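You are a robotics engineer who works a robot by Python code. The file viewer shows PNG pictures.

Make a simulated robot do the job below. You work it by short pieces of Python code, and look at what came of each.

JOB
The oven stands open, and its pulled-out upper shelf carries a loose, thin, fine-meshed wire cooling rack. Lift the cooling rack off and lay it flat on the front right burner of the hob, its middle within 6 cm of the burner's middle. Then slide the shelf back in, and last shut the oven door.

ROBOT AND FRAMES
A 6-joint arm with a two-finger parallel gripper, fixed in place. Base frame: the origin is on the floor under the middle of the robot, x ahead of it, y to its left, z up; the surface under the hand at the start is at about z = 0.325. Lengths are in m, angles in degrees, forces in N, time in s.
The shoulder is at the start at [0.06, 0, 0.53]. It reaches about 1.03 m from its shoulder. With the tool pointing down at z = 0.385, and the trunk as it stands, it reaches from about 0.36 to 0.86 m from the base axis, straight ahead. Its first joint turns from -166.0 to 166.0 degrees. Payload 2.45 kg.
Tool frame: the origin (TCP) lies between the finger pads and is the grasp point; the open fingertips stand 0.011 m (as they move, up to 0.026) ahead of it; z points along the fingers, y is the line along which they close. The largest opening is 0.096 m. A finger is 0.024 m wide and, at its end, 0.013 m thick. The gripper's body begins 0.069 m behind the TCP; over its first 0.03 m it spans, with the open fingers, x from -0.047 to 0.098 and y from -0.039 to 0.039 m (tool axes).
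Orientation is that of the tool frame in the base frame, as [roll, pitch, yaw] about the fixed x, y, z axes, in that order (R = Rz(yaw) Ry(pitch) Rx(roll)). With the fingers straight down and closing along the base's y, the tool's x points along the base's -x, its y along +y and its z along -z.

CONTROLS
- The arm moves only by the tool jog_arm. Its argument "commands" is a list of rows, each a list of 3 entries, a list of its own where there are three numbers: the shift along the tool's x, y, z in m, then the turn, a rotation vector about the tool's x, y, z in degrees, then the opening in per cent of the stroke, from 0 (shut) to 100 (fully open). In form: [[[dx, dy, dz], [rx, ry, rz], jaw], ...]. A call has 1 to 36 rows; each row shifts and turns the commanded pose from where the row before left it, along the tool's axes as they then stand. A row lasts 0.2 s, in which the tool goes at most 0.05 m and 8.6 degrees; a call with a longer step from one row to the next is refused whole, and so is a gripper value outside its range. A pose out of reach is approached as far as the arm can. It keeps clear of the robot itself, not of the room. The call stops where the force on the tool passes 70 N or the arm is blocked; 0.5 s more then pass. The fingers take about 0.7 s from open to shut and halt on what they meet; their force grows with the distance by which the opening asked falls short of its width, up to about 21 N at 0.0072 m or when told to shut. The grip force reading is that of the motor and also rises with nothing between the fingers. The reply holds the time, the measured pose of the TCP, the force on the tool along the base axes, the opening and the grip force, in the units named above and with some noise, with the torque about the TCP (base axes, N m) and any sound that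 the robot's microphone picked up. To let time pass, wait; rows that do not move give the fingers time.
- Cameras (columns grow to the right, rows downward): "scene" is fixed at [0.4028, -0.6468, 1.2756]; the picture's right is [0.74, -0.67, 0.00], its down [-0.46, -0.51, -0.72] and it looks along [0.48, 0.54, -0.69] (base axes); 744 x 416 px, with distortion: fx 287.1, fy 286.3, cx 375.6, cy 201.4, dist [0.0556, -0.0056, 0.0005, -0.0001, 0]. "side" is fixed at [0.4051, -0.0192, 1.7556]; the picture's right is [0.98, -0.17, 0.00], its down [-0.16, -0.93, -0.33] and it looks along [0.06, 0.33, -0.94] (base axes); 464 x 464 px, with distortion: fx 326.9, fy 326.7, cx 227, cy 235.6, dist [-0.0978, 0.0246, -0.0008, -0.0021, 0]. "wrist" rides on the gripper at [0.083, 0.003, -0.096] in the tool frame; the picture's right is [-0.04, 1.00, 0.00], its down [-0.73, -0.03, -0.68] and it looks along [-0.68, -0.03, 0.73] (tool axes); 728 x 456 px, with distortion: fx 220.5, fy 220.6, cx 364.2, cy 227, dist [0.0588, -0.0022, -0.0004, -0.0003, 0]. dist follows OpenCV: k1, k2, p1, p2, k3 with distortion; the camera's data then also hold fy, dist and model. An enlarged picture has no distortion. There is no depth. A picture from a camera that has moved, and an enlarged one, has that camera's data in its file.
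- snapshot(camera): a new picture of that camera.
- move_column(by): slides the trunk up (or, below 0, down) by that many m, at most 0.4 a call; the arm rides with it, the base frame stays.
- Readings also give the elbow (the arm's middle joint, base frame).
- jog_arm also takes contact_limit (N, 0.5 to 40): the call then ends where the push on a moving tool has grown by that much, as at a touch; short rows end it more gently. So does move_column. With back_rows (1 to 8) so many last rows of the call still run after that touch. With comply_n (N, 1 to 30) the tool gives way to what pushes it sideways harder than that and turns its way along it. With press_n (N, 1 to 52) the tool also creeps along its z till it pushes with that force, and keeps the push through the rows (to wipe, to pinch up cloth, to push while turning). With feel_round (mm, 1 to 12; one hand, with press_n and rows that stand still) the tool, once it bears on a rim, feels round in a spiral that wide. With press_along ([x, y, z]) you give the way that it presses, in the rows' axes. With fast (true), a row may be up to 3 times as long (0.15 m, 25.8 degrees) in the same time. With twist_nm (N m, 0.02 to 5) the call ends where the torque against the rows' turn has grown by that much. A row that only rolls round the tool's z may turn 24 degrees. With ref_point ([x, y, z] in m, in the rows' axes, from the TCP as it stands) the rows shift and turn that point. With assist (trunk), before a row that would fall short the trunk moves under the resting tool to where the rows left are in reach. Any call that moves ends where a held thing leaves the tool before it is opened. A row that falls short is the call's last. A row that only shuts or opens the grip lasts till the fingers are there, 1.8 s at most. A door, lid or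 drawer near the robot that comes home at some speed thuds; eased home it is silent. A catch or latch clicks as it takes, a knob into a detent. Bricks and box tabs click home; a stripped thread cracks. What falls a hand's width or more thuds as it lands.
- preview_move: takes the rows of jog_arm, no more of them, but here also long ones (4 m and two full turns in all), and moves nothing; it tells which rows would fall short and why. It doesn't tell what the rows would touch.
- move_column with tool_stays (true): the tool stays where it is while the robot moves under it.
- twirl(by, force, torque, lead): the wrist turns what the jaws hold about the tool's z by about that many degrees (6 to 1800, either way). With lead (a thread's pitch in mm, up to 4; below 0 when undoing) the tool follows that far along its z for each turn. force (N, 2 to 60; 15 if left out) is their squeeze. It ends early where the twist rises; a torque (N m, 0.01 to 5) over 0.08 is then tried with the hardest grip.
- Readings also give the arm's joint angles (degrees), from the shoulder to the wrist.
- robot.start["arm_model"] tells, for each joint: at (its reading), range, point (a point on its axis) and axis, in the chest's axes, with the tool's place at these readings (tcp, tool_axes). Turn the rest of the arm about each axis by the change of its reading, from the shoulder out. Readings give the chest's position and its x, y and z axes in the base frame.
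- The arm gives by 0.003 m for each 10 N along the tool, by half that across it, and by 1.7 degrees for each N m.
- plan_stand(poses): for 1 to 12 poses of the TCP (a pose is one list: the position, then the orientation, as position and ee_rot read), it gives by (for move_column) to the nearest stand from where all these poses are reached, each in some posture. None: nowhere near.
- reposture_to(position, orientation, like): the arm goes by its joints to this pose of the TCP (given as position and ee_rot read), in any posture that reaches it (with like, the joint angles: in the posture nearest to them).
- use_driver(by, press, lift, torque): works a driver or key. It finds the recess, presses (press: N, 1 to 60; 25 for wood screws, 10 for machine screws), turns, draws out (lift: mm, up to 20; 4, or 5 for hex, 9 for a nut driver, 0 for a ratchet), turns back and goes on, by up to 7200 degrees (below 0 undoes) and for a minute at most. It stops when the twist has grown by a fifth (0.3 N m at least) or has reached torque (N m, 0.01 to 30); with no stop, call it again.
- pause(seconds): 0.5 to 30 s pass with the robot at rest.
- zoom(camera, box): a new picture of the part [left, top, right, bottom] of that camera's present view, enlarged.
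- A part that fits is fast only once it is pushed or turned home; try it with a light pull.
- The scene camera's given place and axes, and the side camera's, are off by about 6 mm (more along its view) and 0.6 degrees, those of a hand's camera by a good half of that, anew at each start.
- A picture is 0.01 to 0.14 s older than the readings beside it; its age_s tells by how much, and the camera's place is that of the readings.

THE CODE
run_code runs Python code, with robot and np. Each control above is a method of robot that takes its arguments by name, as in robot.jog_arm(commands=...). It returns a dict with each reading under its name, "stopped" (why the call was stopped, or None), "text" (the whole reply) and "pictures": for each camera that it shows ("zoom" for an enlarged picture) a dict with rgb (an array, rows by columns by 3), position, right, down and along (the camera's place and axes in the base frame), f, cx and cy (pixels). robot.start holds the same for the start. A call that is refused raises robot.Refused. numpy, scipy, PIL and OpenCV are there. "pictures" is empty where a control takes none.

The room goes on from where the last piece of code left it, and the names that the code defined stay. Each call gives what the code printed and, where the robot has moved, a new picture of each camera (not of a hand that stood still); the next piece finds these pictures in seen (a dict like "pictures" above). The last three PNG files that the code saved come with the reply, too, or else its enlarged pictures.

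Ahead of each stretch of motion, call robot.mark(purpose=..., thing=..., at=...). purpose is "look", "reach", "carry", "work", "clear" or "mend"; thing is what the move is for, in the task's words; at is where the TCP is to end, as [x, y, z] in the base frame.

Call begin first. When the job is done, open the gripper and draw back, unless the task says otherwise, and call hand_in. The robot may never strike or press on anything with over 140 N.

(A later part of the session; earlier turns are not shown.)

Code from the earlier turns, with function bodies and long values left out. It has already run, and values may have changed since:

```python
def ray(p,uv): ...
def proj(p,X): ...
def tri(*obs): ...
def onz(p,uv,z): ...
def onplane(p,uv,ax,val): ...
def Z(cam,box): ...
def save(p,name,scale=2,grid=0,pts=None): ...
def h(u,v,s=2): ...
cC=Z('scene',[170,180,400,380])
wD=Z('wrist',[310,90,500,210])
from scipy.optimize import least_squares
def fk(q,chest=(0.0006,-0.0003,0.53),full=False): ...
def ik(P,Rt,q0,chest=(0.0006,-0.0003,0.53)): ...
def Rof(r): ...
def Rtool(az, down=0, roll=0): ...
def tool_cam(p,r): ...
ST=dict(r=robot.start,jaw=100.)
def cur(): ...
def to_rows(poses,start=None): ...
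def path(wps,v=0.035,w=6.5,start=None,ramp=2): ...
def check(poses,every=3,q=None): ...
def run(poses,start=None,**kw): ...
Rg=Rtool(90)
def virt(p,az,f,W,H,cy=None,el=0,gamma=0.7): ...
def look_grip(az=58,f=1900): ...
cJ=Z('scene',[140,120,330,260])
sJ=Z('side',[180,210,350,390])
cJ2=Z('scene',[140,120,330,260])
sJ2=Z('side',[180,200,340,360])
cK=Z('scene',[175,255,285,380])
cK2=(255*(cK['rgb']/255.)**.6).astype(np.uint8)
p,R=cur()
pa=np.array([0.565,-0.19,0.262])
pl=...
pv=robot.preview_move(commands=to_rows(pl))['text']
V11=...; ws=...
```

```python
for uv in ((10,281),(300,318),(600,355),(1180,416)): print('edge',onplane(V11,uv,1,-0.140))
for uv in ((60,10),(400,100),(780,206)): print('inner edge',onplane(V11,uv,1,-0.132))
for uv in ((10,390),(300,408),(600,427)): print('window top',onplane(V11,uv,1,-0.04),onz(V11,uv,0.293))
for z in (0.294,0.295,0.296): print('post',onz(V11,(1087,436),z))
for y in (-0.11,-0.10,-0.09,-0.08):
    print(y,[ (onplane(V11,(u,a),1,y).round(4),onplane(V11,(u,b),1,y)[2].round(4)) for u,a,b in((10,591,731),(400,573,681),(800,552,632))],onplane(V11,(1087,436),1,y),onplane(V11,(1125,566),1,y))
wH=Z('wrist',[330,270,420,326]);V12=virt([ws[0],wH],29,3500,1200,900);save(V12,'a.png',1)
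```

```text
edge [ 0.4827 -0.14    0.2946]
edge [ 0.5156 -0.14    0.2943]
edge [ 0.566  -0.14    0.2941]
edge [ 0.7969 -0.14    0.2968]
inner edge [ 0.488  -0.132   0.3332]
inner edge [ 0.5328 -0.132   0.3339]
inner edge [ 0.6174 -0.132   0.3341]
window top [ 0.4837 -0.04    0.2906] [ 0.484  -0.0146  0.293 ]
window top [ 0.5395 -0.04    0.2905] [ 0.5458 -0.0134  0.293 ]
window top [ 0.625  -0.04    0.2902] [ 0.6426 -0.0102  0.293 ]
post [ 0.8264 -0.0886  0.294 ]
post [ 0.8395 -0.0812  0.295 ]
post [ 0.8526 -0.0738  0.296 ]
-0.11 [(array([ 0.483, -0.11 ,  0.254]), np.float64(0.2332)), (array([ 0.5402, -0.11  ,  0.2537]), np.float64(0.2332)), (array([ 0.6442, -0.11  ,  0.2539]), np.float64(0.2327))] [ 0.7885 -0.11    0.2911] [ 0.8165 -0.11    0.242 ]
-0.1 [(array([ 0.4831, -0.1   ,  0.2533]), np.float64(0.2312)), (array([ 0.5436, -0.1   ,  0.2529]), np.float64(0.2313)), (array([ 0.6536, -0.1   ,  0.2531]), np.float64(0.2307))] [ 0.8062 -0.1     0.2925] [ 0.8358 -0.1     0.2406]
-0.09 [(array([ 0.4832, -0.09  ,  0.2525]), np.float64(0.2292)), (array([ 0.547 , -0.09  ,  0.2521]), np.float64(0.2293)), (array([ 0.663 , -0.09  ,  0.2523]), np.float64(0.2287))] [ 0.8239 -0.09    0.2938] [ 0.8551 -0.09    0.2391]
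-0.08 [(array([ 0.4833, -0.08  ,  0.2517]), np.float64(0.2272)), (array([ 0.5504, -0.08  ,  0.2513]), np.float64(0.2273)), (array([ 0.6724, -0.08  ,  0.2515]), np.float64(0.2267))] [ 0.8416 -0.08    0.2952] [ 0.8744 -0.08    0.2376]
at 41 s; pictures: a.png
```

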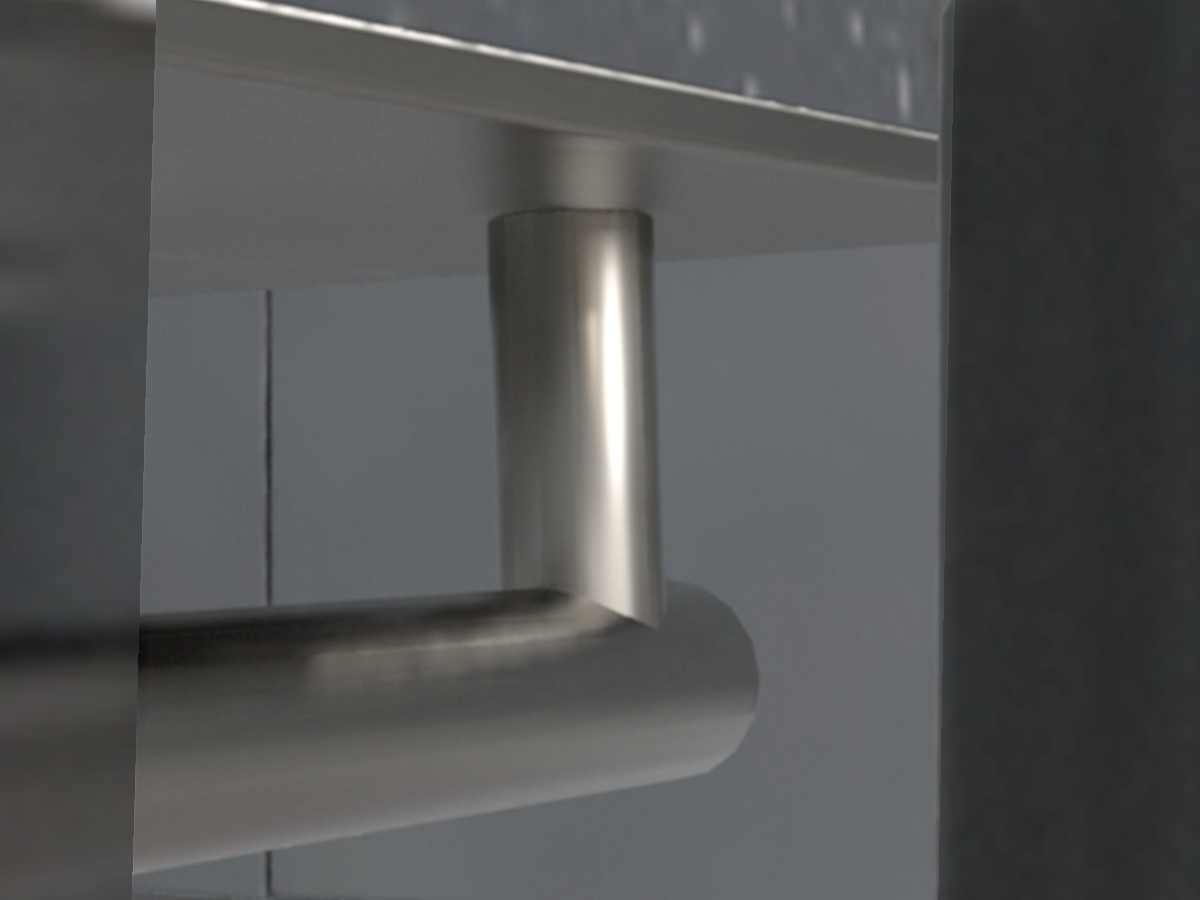

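```python
ph=np.array([0.567,-0.098,0.2435])
pl=path([(np.array([0.566,-0.15,0.246]),Rg,44),(ph,Rg,44)],v=0.018,ramp=2)
robot.mark(purpose='reach',thing='oven door',at=list(map(float,ph)))
r=run(pl)
ws=[robot.snapshot(camera='wrist')['pictures']['wrist']]+[Z('wrist',[260,y,540,y+175]) for y in (0,160)]
V13=virt(ws,50,900,1500,1000);save(V13,'a.png',1);print(V13['position'])
```

```text
time_s: 43.2
position: [0.5646, -0.101, 0.2414]
ee_rot: [90.1, -0.3, -180.0]
wrist_force: [0.4, 0.0, -0.5]
wrist_torque: [0.02, 0.0, 0.01]
gripper_width: 0.0421
gripper_force: 0.0
joint angles: [32.5, 77.4, 0.0, 80.0, 59.4, 101.8, -70.5]
elbow: [0.4095, -0.2248, 0.5804]
joints allow a turn about the tool's z of: [240.0, -100.0]
trunk travel left (down, up): [-0.065, 0.085]
chest position: [0.0007, -0.0004, 0.5299]
chest axes: [[1.0, 0.0, -0.0001], [0.0, 1.0, 0.0001], [0.0001, -0.0001, 1.0]]
[ 0.4828 -0.1975  0.2455]
at 43 s; pictures: scene, wrist, side, a.png
```

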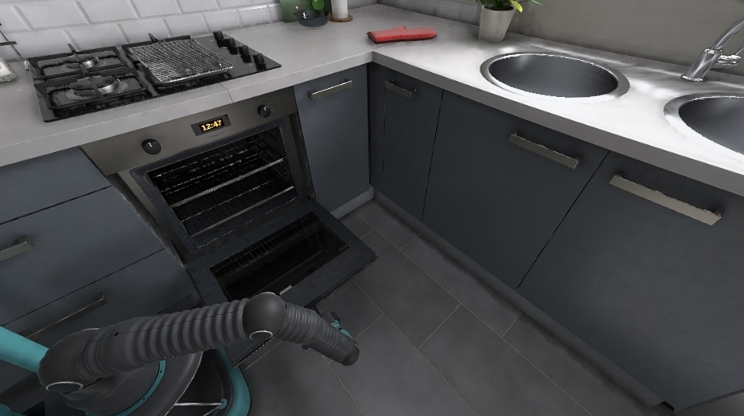

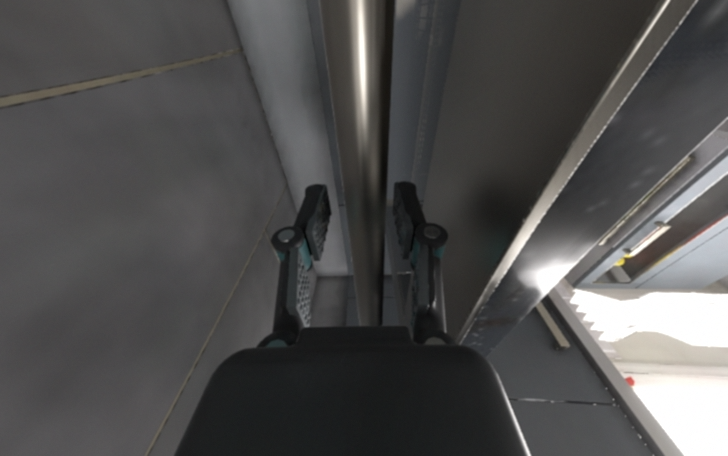

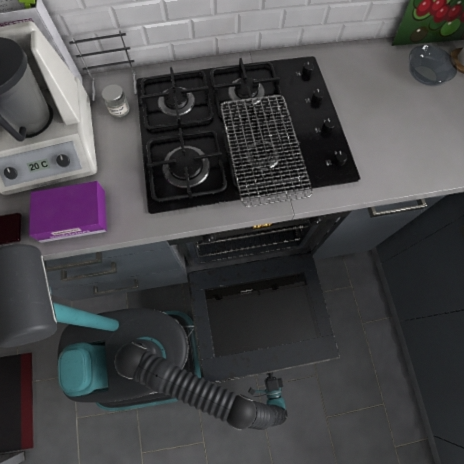

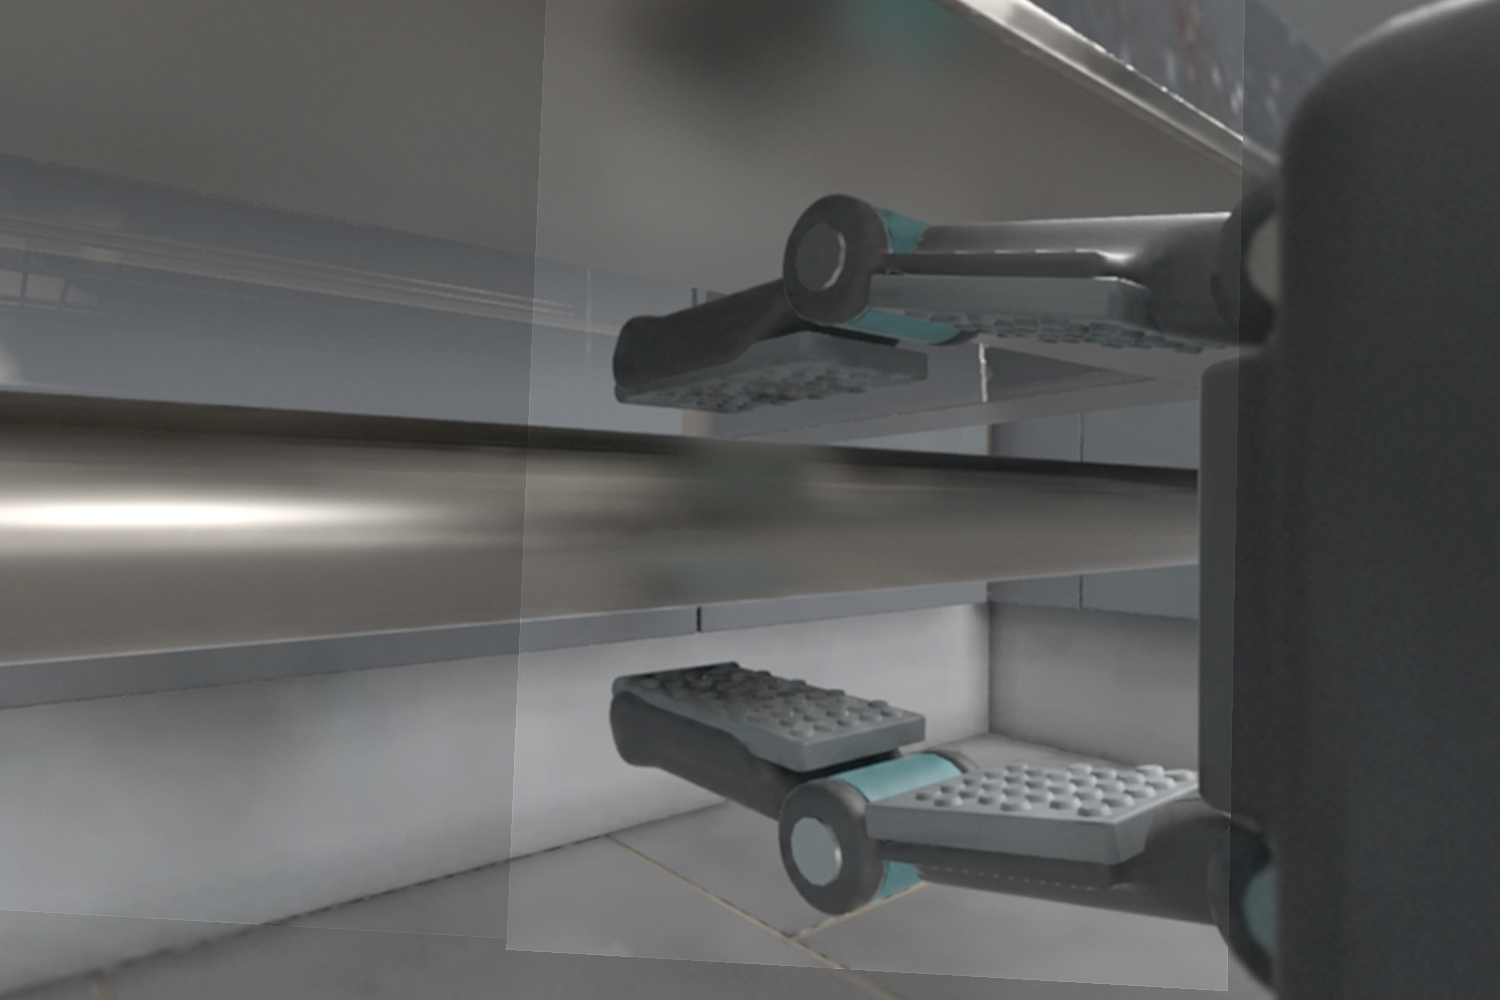

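```python
H=np.array([0.332,0.288]);h0=np.array([-0.107,0.245])
rad=np.linalg.norm(h0-H);a0=np.arctan2(h0[1]-H[1],H[0]-h0[0])
def doorpose(th,jaw=19,off=0.005):
    a=a0+np.radians(th);R=Rtool(90,0.55*th)
    return (np.array([0.565,H[0]-rad*np.cos(a),H[1]+rad*np.sin(a)])+off*R[:,2],R,jaw)
check([doorpose(t) for t in range(0,90,8)],every=1)
robot.mark(purpose='reach',thing='oven door',at=list(map(float,doorpose(0)[0])))
r=run([doorpose(0,32),doorpose(0,19)])
ths=np.cumsum([0.6,1.2,2,2.7,3.5,3.5,3.5,3.5,3.5,3.5,3.5,3.5,2.7,1.8,1])
robot.mark(purpose='work',thing='oven door',at=list(map(float,doorpose(88)[0])))
r=run([doorpose(t) for t in ths])
cL=Z('scene',[130,110,400,340]);save(cL,'a.png');sL=Z('side',[170,210,360,400]);save(sL,'b.png')
```

```text
0 [ 0.565 -0.102  0.245] [ 33.  77.   0.  80.  59. 102. -71.] 0.0 elbow [ 0.41 -0.22  0.58] wrist [ 0.57 -0.32  0.24]
1 [ 0.565 -0.104  0.306] [ 33.  67.   0.  87.  58.  99. -69.] 0.0 elbow [ 0.4  -0.22  0.65] wrist [ 0.57 -0.32  0.32]
2 [ 0.565 -0.097  0.367] [ 32.  58.   0.  93.  58.  97. -66.] 0.0 elbow [ 0.38 -0.2   0.72] wrist [ 0.57 -0.32  0.4 ]
3 [ 0.565 -0.082  0.426] [ 30.  49.   0.  98.  57.  95. -61.] 0.0 elbow [ 0.35 -0.17  0.77] wrist [ 0.57 -0.3   0.48]
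4 [ 0.565 -0.058  0.483] [ 28.  40.   0. 101.  57.  93. -56.] 0.0 elbow [ 0.32 -0.14  0.82] wrist [ 0.57 -0.27  0.55]
5 [ 0.565 -0.027  0.535] [ 25.  32.   0. 103.  57.  91. -50.] 0.0 elbow [ 0.29 -0.11  0.86] wrist [ 0.57 -0.23  0.62]
6 [0.565 0.011 0.583] [ 20.  25.   0. 103.  57.  88. -43.] 0.0 elbow [ 0.26 -0.07  0.89] wrist [ 0.57 -0.19  0.68]
7 [0.565 0.055 0.625] [ 15.  19.   0. 103.  56.  85. -35.] 0.0 elbow [ 0.23 -0.05  0.91] wrist [ 0.57 -0.14  0.74]
8 [0.565 0.105 0.661] [  9.  15.   0. 101.  55.  82. -26.] 0.0 elbow [ 0.21 -0.02  0.92] wrist [ 0.57 -0.08  0.79]
9 [0.565 0.159 0.689] [  1.  13.   0.  98.  52.  78. -17.] 0.0 elbow [ 0.19 -0.    0.93] wrist [ 0.57 -0.01  0.83]
10 [0.565 0.217 0.709] [-7. 12.  0. 93. 48. 75. -7.] 0.0 elbow [0.19 0.01 0.93] wrist [0.57 0.06 0.86]
11 [0.565 0.277 0.721] [-14.  14.   0.  88.  43.  72.   3.] 0.0 elbow [0.19 0.03 0.92] wrist [0.57 0.13 0.89]
time_s: 44.6
position: [0.5655, -0.101, 0.2449]
ee_rot: [90.1, 0.3, -179.9]
wrist_force: [0.3, 0.4, 0.0]
wrist_torque: [-0.03, 0.06, -0.01]
gripper_width: 0.0208
gripper_force: 5.7
joint angles: [32.5, 77.1, 0.0, 80.1, 59.5, 102.0, -70.7]
elbow: [0.4087, -0.2216, 0.5848]
joints allow a turn about the tool's z of: [240.0, -100.0]
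trunk travel left (down, up): [-0.065, 0.085]
chest position: [0.0007, -0.0004, 0.5299]
chest axes: [[1.0, 0.0, -0.0001], [0.0, 1.0, 0.0001], [0.0001, -0.0001, 1.0]]
time_s: 46.0
position: [0.5659, -0.1033, 0.2695]
ee_rot: [91.7, -0.1, -179.9]
wrist_force: [0.0, 0.7, -1.3]
wrist_torque: [0.04, -0.06, 0.03]
gripper_width: 0.0208
gripper_force: 5.6
joint angles: [32.7, 73.4, 0.0, 82.9, 59.0, 100.9, -69.9]
elbow: [0.4058, -0.2238, 0.6079]
joints allow a turn about the tool's z of: [240.0, -100.0]
trunk travel left (down, up): [-0.065, 0.085]
chest position: [0.0006, -0.0004, 0.5301]
chest axes: [[1.0, -0.0002, -0.0002], [0.0002, 1.0, 0.0001], [0.0002, -0.0001, 1.0]]
stopped in row 3: the held thing left the tool; the commanded pose is now the measured one
at 46 s; pictures: scene, wrist, side, a.png, b.png
```

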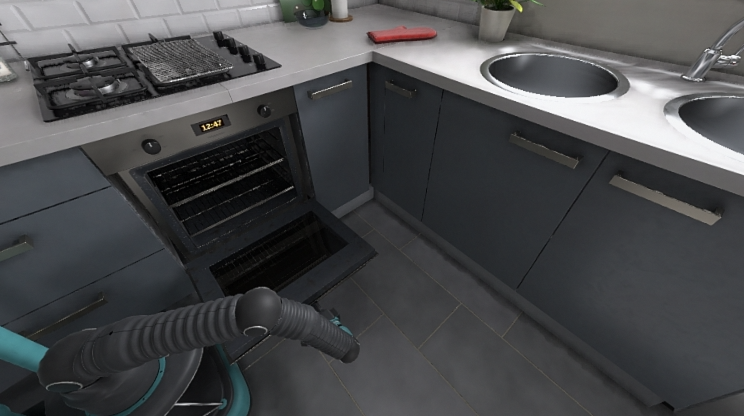

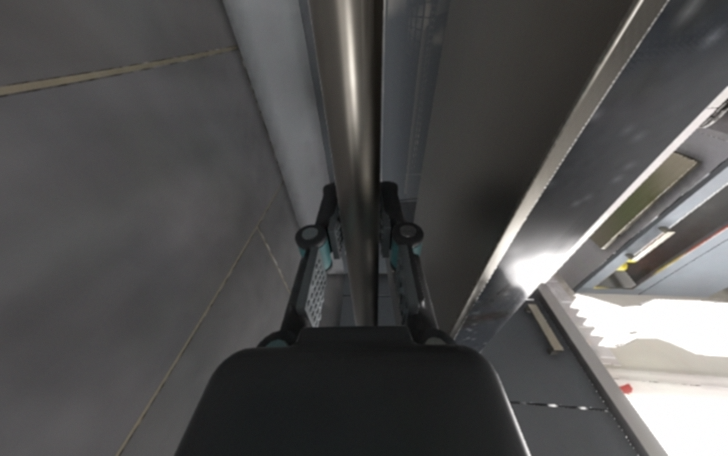

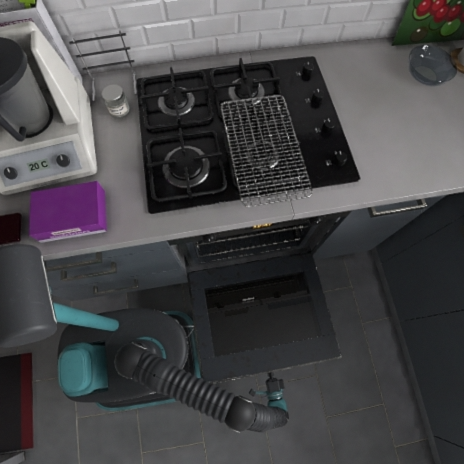

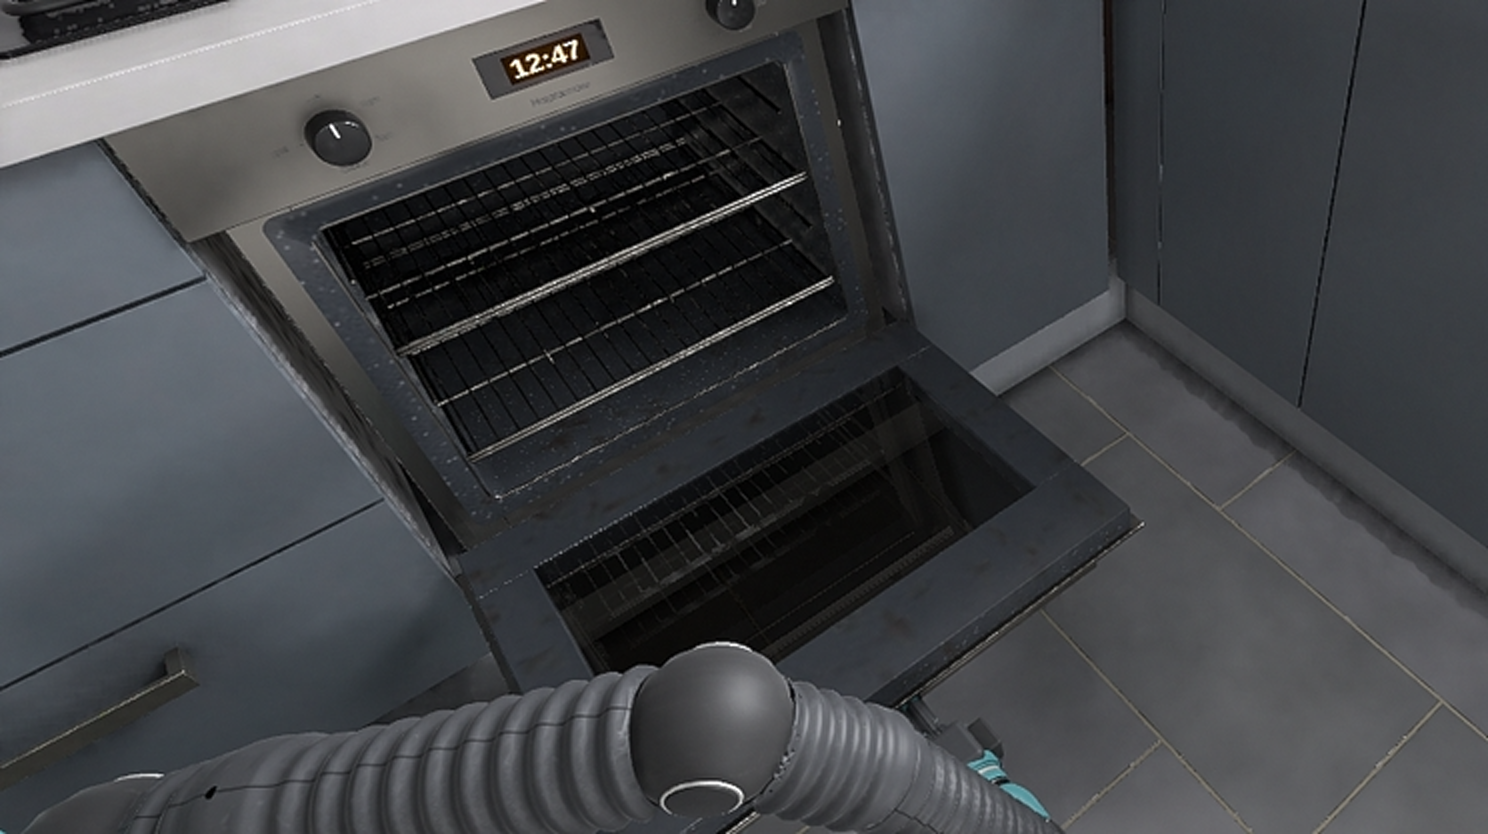

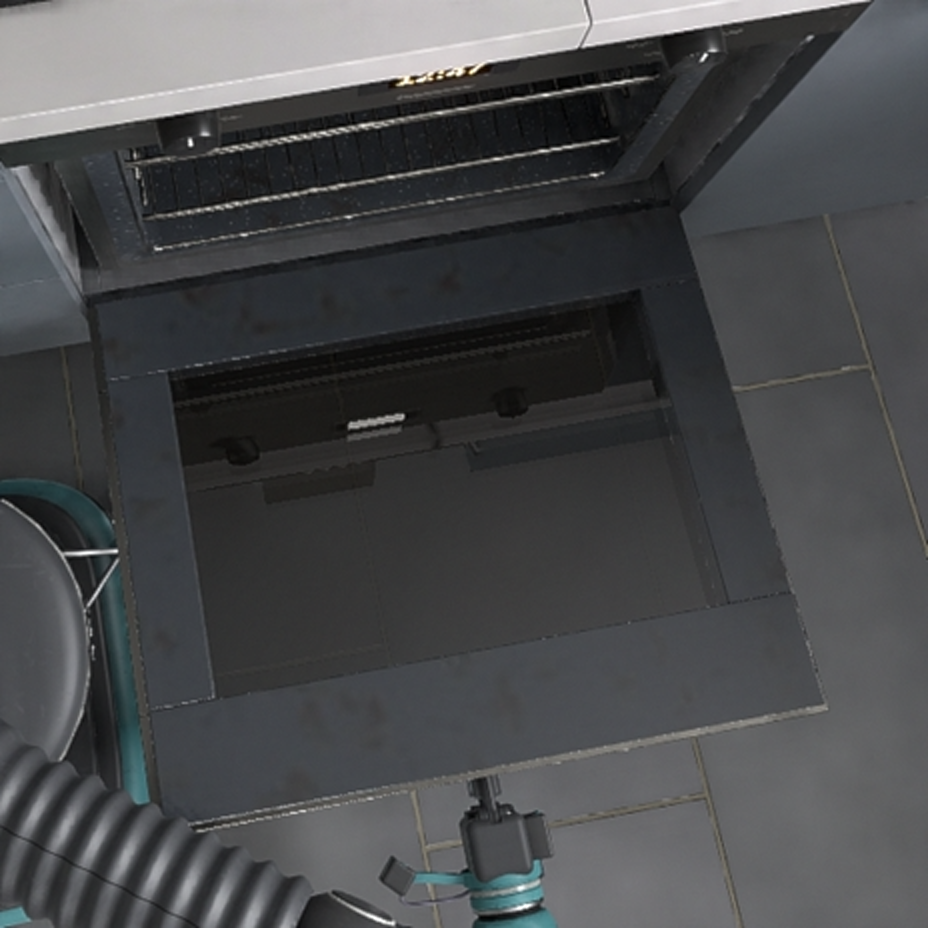

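```python
def theta_now(off=0.005):
    p,R=cur();q=p-off*R[:,2]
    return np.degrees(np.arctan2(q[2]-H[1],H[0]-q[1])-a0),np.hypot(q[2]-H[1],H[0]-q[1])-rad
t0,e=theta_now();print(t0,e)
p,R=cur()
ths=t0+np.cumsum([0.4,0.9,1.5,2.1,2.7,3,3,3,3,3,3,3,3,2.5,1.8,1])
robot.mark(purpose='work',thing='oven door',at=list(map(float,doorpose(88)[0])))
r=run([(p,R,13)]+[doorpose(t,13) for t in ths]);print(theta_now())
cL=Z('scene',[130,110,400,340]);save(cL,'a.png');sL=Z('side',[170,210,360,400]);save(sL,'b.png')
```

```text
3.2075557479335295 -0.000420820236695596
time_s: 50.3
position: [0.5652, -0.0263, 0.536]
ee_rot: [112.5, 0.1, 179.8]
wrist_force: [8.5, -1.6, -15.1]
wrist_torque: [-0.11, 0.02, 0.01]
gripper_width: 0.0208
gripper_force: 20.8
joint angles: [24.7, 31.7, 0.0, 102.9, 57.5, 90.2, -49.7]
elbow: [0.2882, -0.1031, 0.8622]
joints allow a turn about the tool's z of: [220.0, -120.0]
trunk travel left (down, up): [-0.065, 0.085]
chest position: [0.001, -0.0003, 0.5298]
chest axes: [[1.0, 0.0001, -0.001], [-0.0001, 1.0, 0.0001], [0.001, -0.0001, 1.0]]
(np.float64(40.14633300155961), np.float64(-0.0004568498769769169))
at 50 s; pictures: scene, wrist, side, a.png, b.png
```

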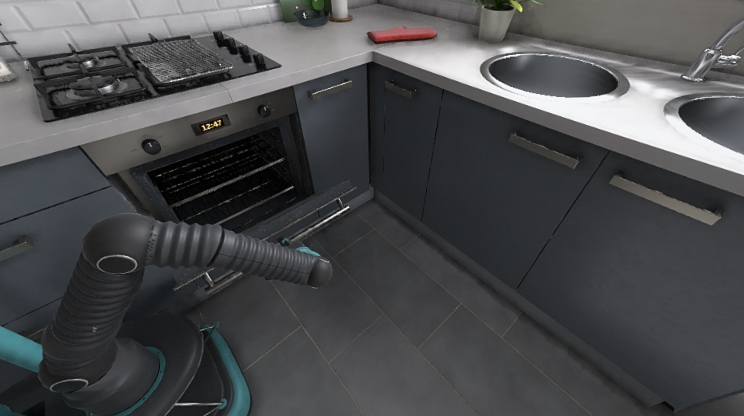

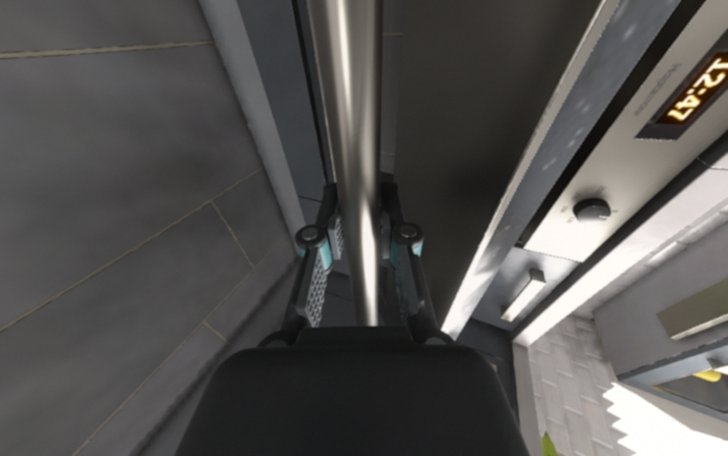

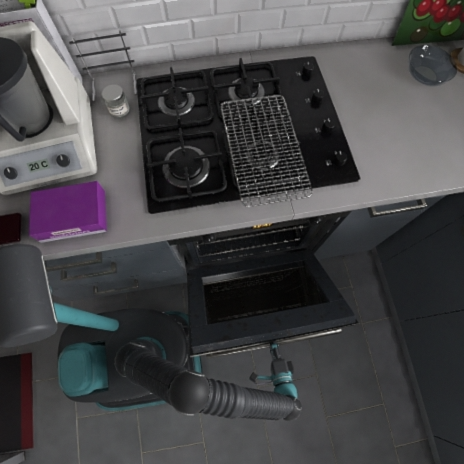

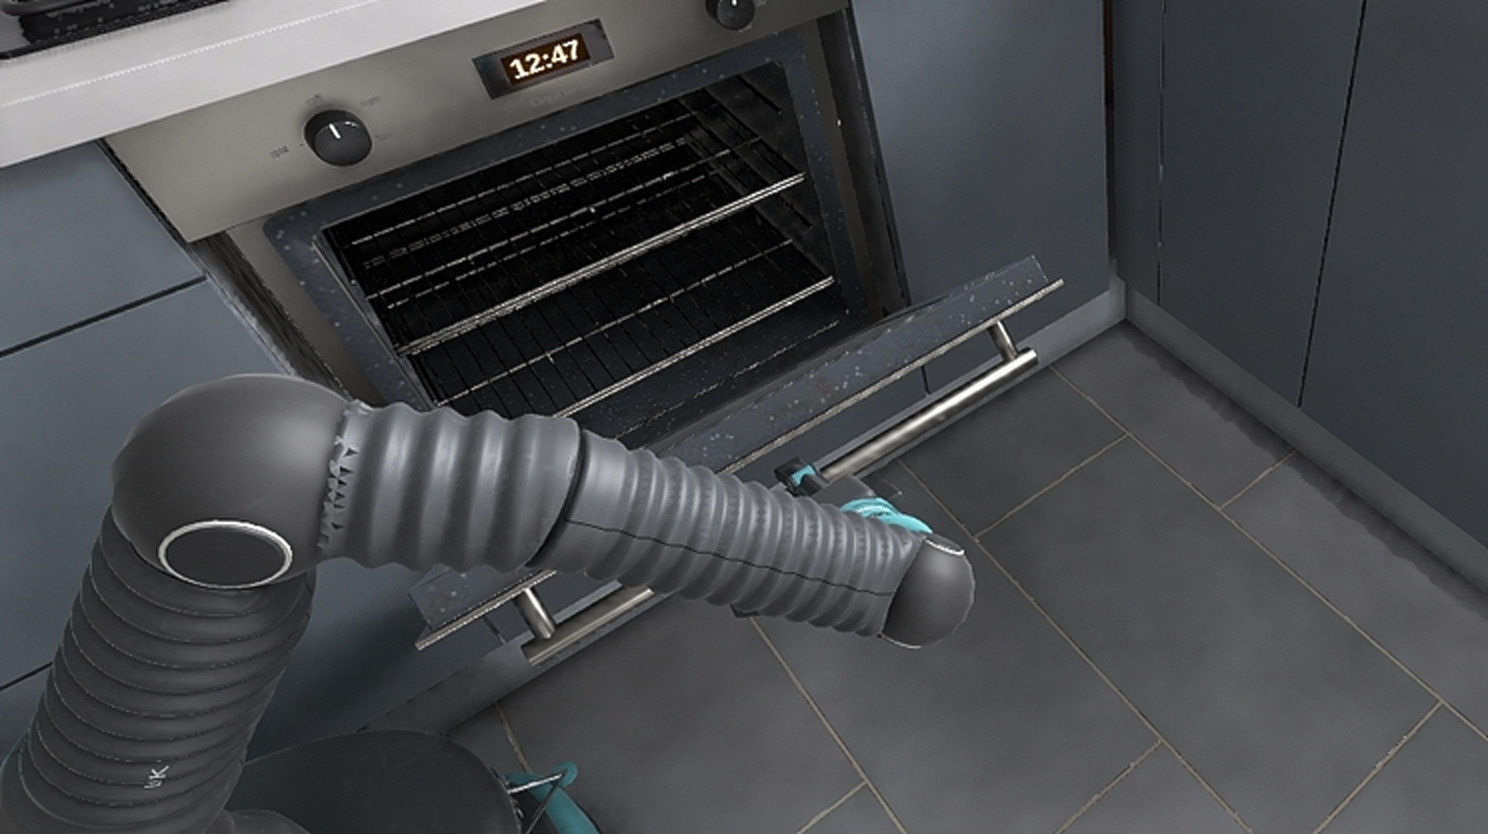

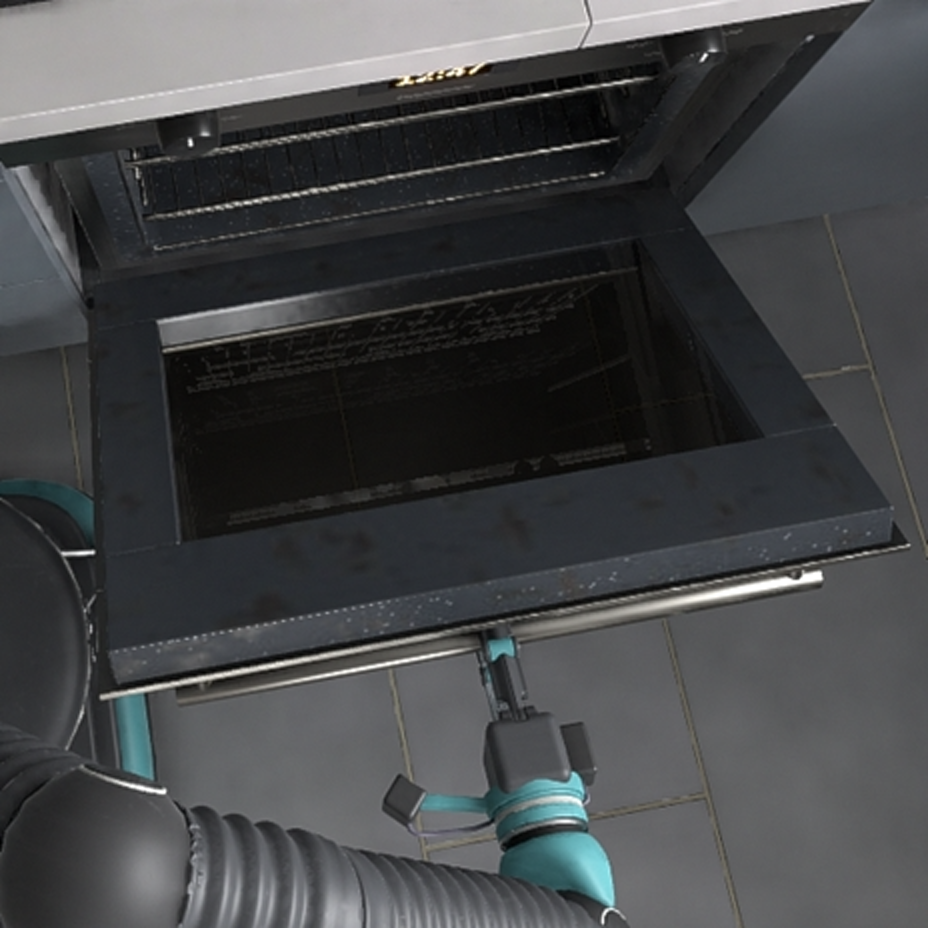

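```python
fr=tri((cL,h(1062,282)),(sL,h(908,546)));fl=tri((cL,h(416,647)),(sL,h(101,697)));print(fr,fl)
hr=tri((cL,h(1034,356)),(sL,h(821,579)));hl=tri((cL,h(527,656)),(sL,h(178,697)));print(hr,hl)
ws=[robot.snapshot(camera='wrist')['pictures']['wrist']]+[Z('wrist',[260,y,540,y+175]) for y in (0,160)]
def aslevel(w):
    t=tool_cam(w,ST['r']);q=dict(t)
    for k in('position','right','down','along'): q[k]=Rg@t[k]
    return q
V14=virt([aslevel(w) for w in ws],50,900,1500,1000);save(V14,'a.png',1)
pts=np.array([[-0.1403,0.298],((fr[0]+fl[0])/2)[1:],[0.328,0.757]])
s=least_squares(lambda x:np.linalg.norm(pts-x[:2],axis=1)-x[2],[0.33,0.29,0.47]);print(s.x,np.degrees(np.arctan2(pts[:,1]-s.x[1],s.x[0]-pts[:,0])))
```

```text
(array([ 0.8734, -0.0179,  0.5995]), [0.0005222702165479192, 0.0005222702165480817]) (array([ 0.2803, -0.0184,  0.5983]), [4.19505471703558e-05, 4.195054717029836e-05])
(array([ 0.8249, -0.0296,  0.538 ]), [0.0010878449071326719, 0.0010878449071326957]) (array([ 0.3306, -0.0283,  0.5386]), [0.0002587434821795094, 0.00025874348217945454])
[0.3369 0.2796 0.4775] [ 2.2119 41.9692 88.9373]
at 50 s; pictures: a.png
```

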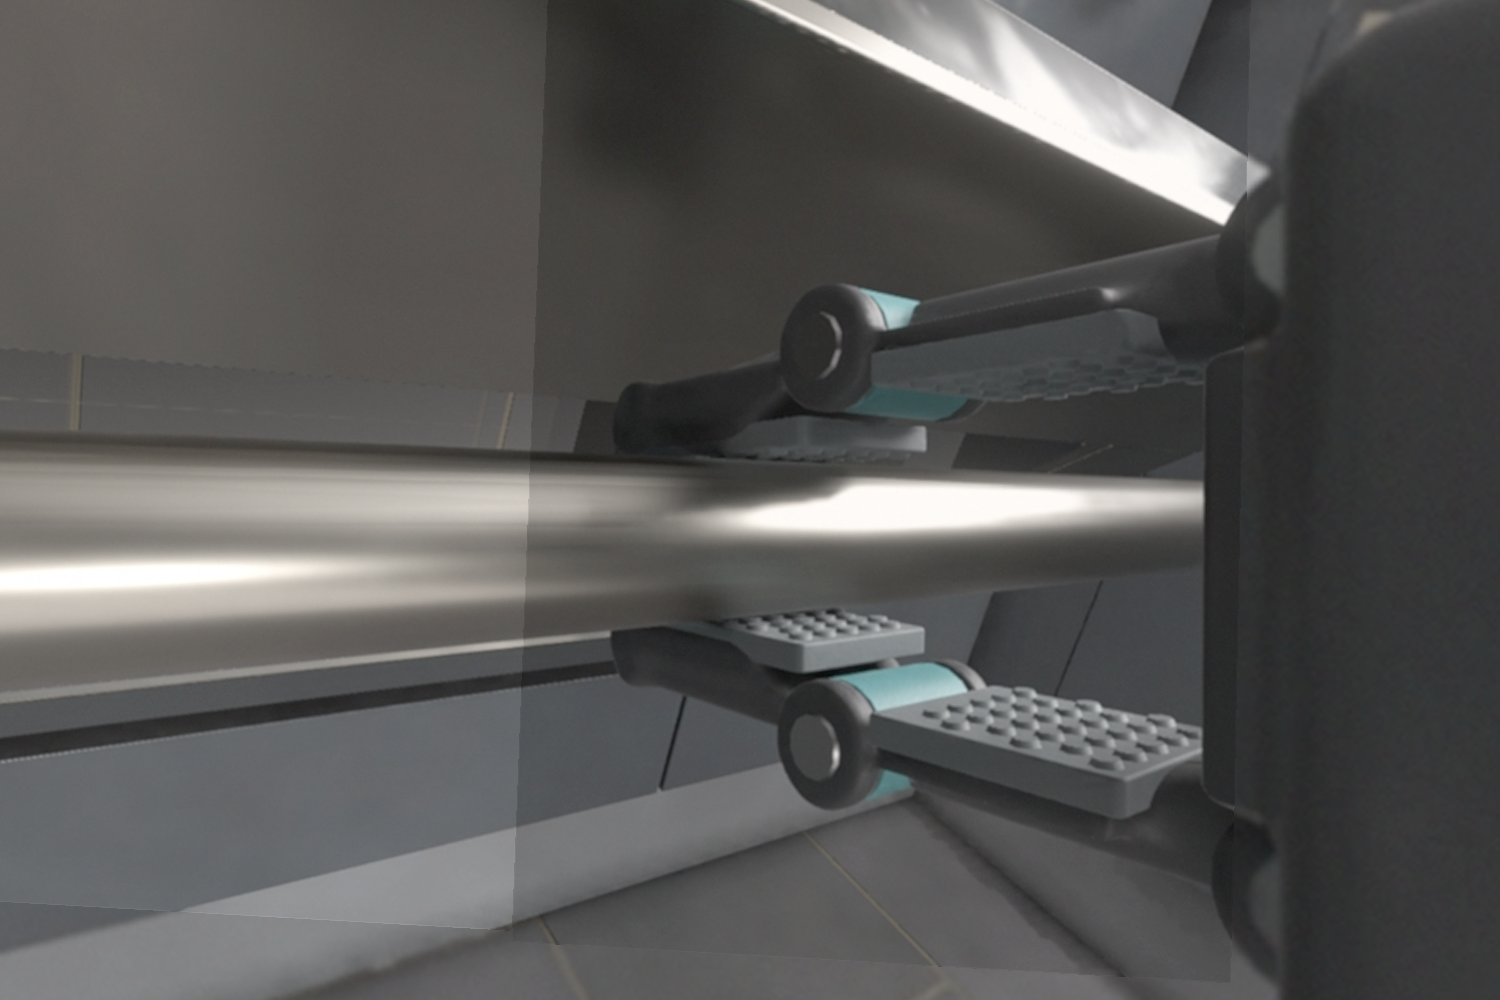

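```python
t0,e=theta_now()
w=np.array([0.8,1.6,2.4,3,3,3,3,3,3,3,3,3,3,2.7,2.3,1.8,1.3,0.8]);ths=t0+np.cumsum(w)/w.sum()*(84.5-t0)
pl=[doorpose(t,13,off=np.interp(t,[t0,84.5],[0.005,0.002])) for t in ths]
pl=[(P+[0.001,0,0],R,j) for P,R,j in pl]
r=run(pl);print(theta_now(0.002))
cL=Z('scene',[70,80,340,290]);save(cL,'a.png');sL=Z('side',[160,170,360,370]);save(sL,'b.png')
```

```text
time_s: 54.3
position: [0.5641, 0.2511, 0.7198]
ee_rot: [136.0, -0.3, -179.9]
wrist_force: [5.2, 11.7, -19.4]
wrist_torque: [-0.04, -0.1, -0.02]
gripper_width: 0.0212
gripper_force: 21.1
joint angles: [-10.8, 12.8, 0.0, 90.3, 45.5, 73.4, -1.5]
elbow: [0.1873, 0.0254, 0.9223]
joints allow a turn about the tool's z of: [170.0, -170.0]
trunk travel left (down, up): [-0.065, 0.085]
chest position: [0.0011, 0.0002, 0.5299]
chest axes: [[1.0, 0.0008, -0.0012], [-0.0008, 1.0, -0.0011], [0.0012, 0.0011, 1.0]]
(np.float64(84.83962705569706), np.float64(-0.00011646769915124588))
at 54 s; pictures: scene, wrist, side, a.png, b.png
```

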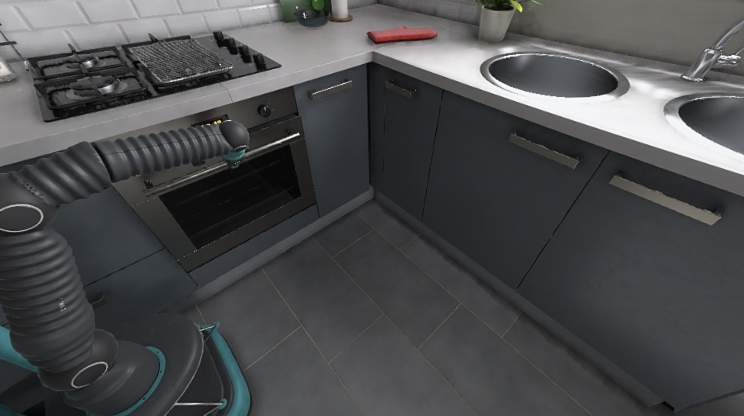

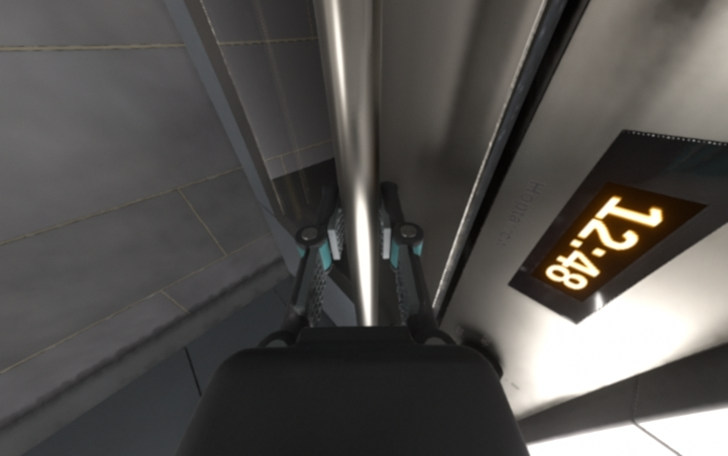

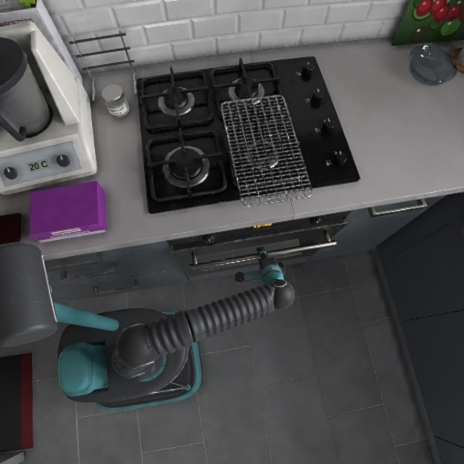

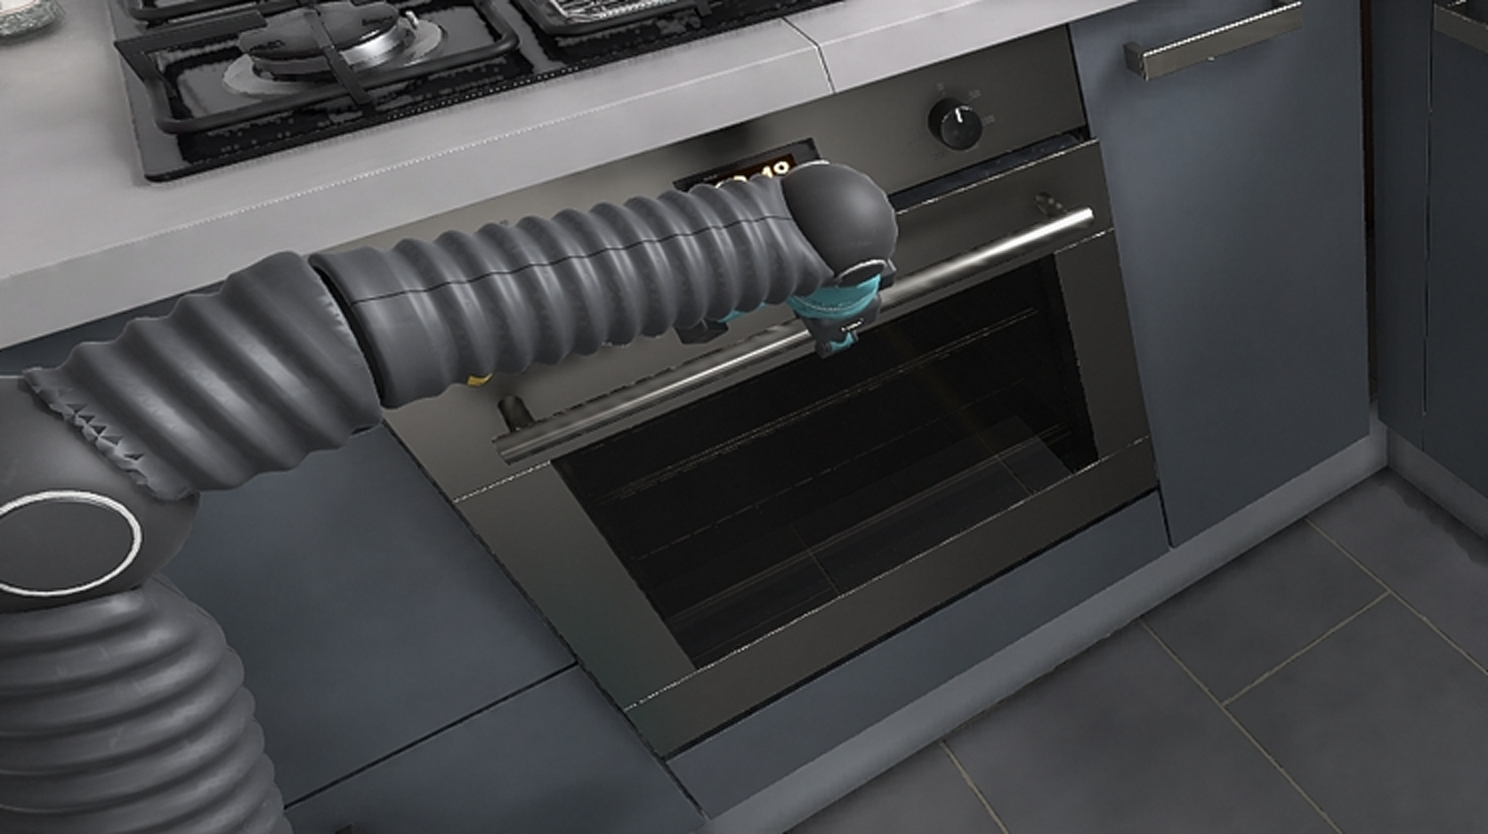

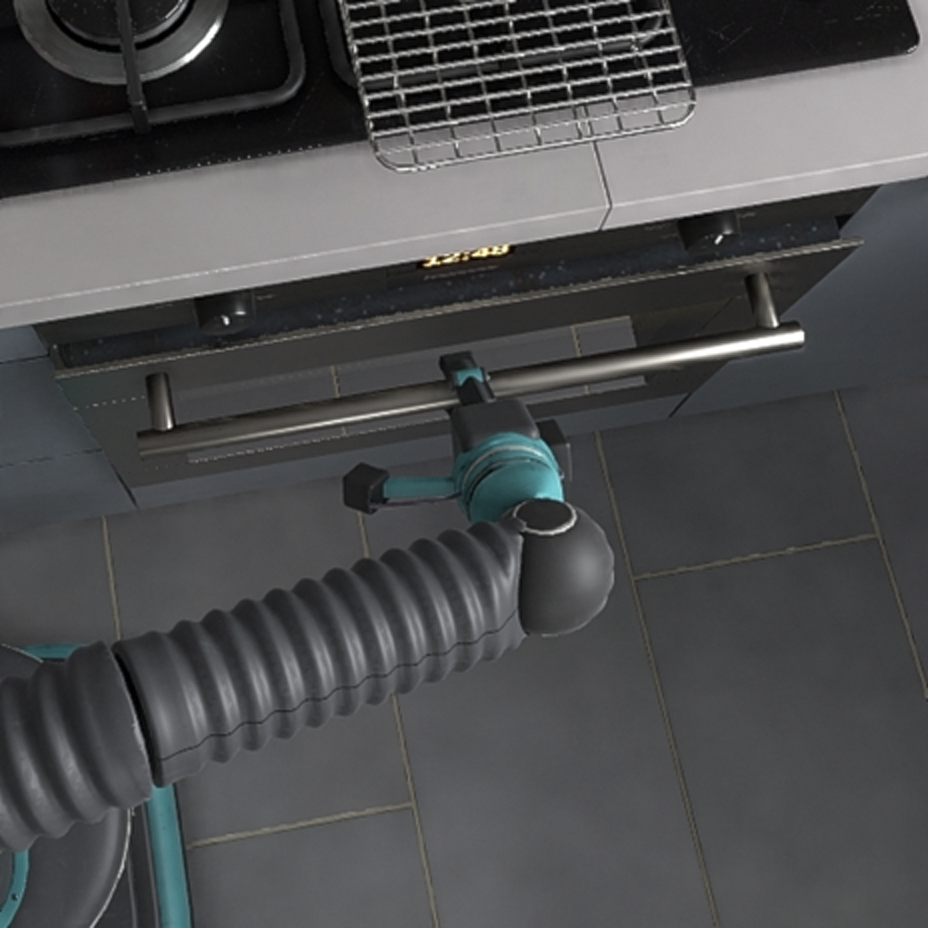

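```python
print(tri((cL,h(1098,142)),(sL,h(862,241))))
p,R=cur()
robot.mark(purpose='work',thing='oven door',at=[float(p[0]),0.275,float(p[2])])
r=run([(p+[0,0.003*(i+1),0.0001*(i+1)],R,13) for i in range(9)],contact_limit=16)
cL=Z('scene',[70,80,340,290]);save(cL,'a.png');sL=Z('side',[160,170,360,370]);save(sL,'b.png')
```

```text
(array([0.8754, 0.3078, 0.7505]), [0.001673092731253822, 0.0016730927312536663])
time_s: 56.6
position: [0.564, 0.272, 0.7222]
ee_rot: [136.4, -0.2, -179.8]
wrist_force: [4.6, -6.9, -14.7]
wrist_torque: [-0.09, -0.01, -0.02]
gripper_width: 0.0212
gripper_force: 20.5
joint angles: [-13.3, 13.3, 0.0, 88.9, 44.9, 72.3, 0.9]
elbow: [0.1879, 0.0303, 0.9241]
joints allow a turn about the tool's z of: [170.0, -170.0]
trunk travel left (down, up): [-0.065, 0.085]
chest position: [0.0009, -0.0002, 0.5299]
chest axes: [[1.0, -0.0016, -0.0009], [0.0016, 1.0, -0.0001], [0.0009, 0.0001, 1.0]]
heard: click
at 57 s; pictures: scene, wrist, side, a.png, b.png
```

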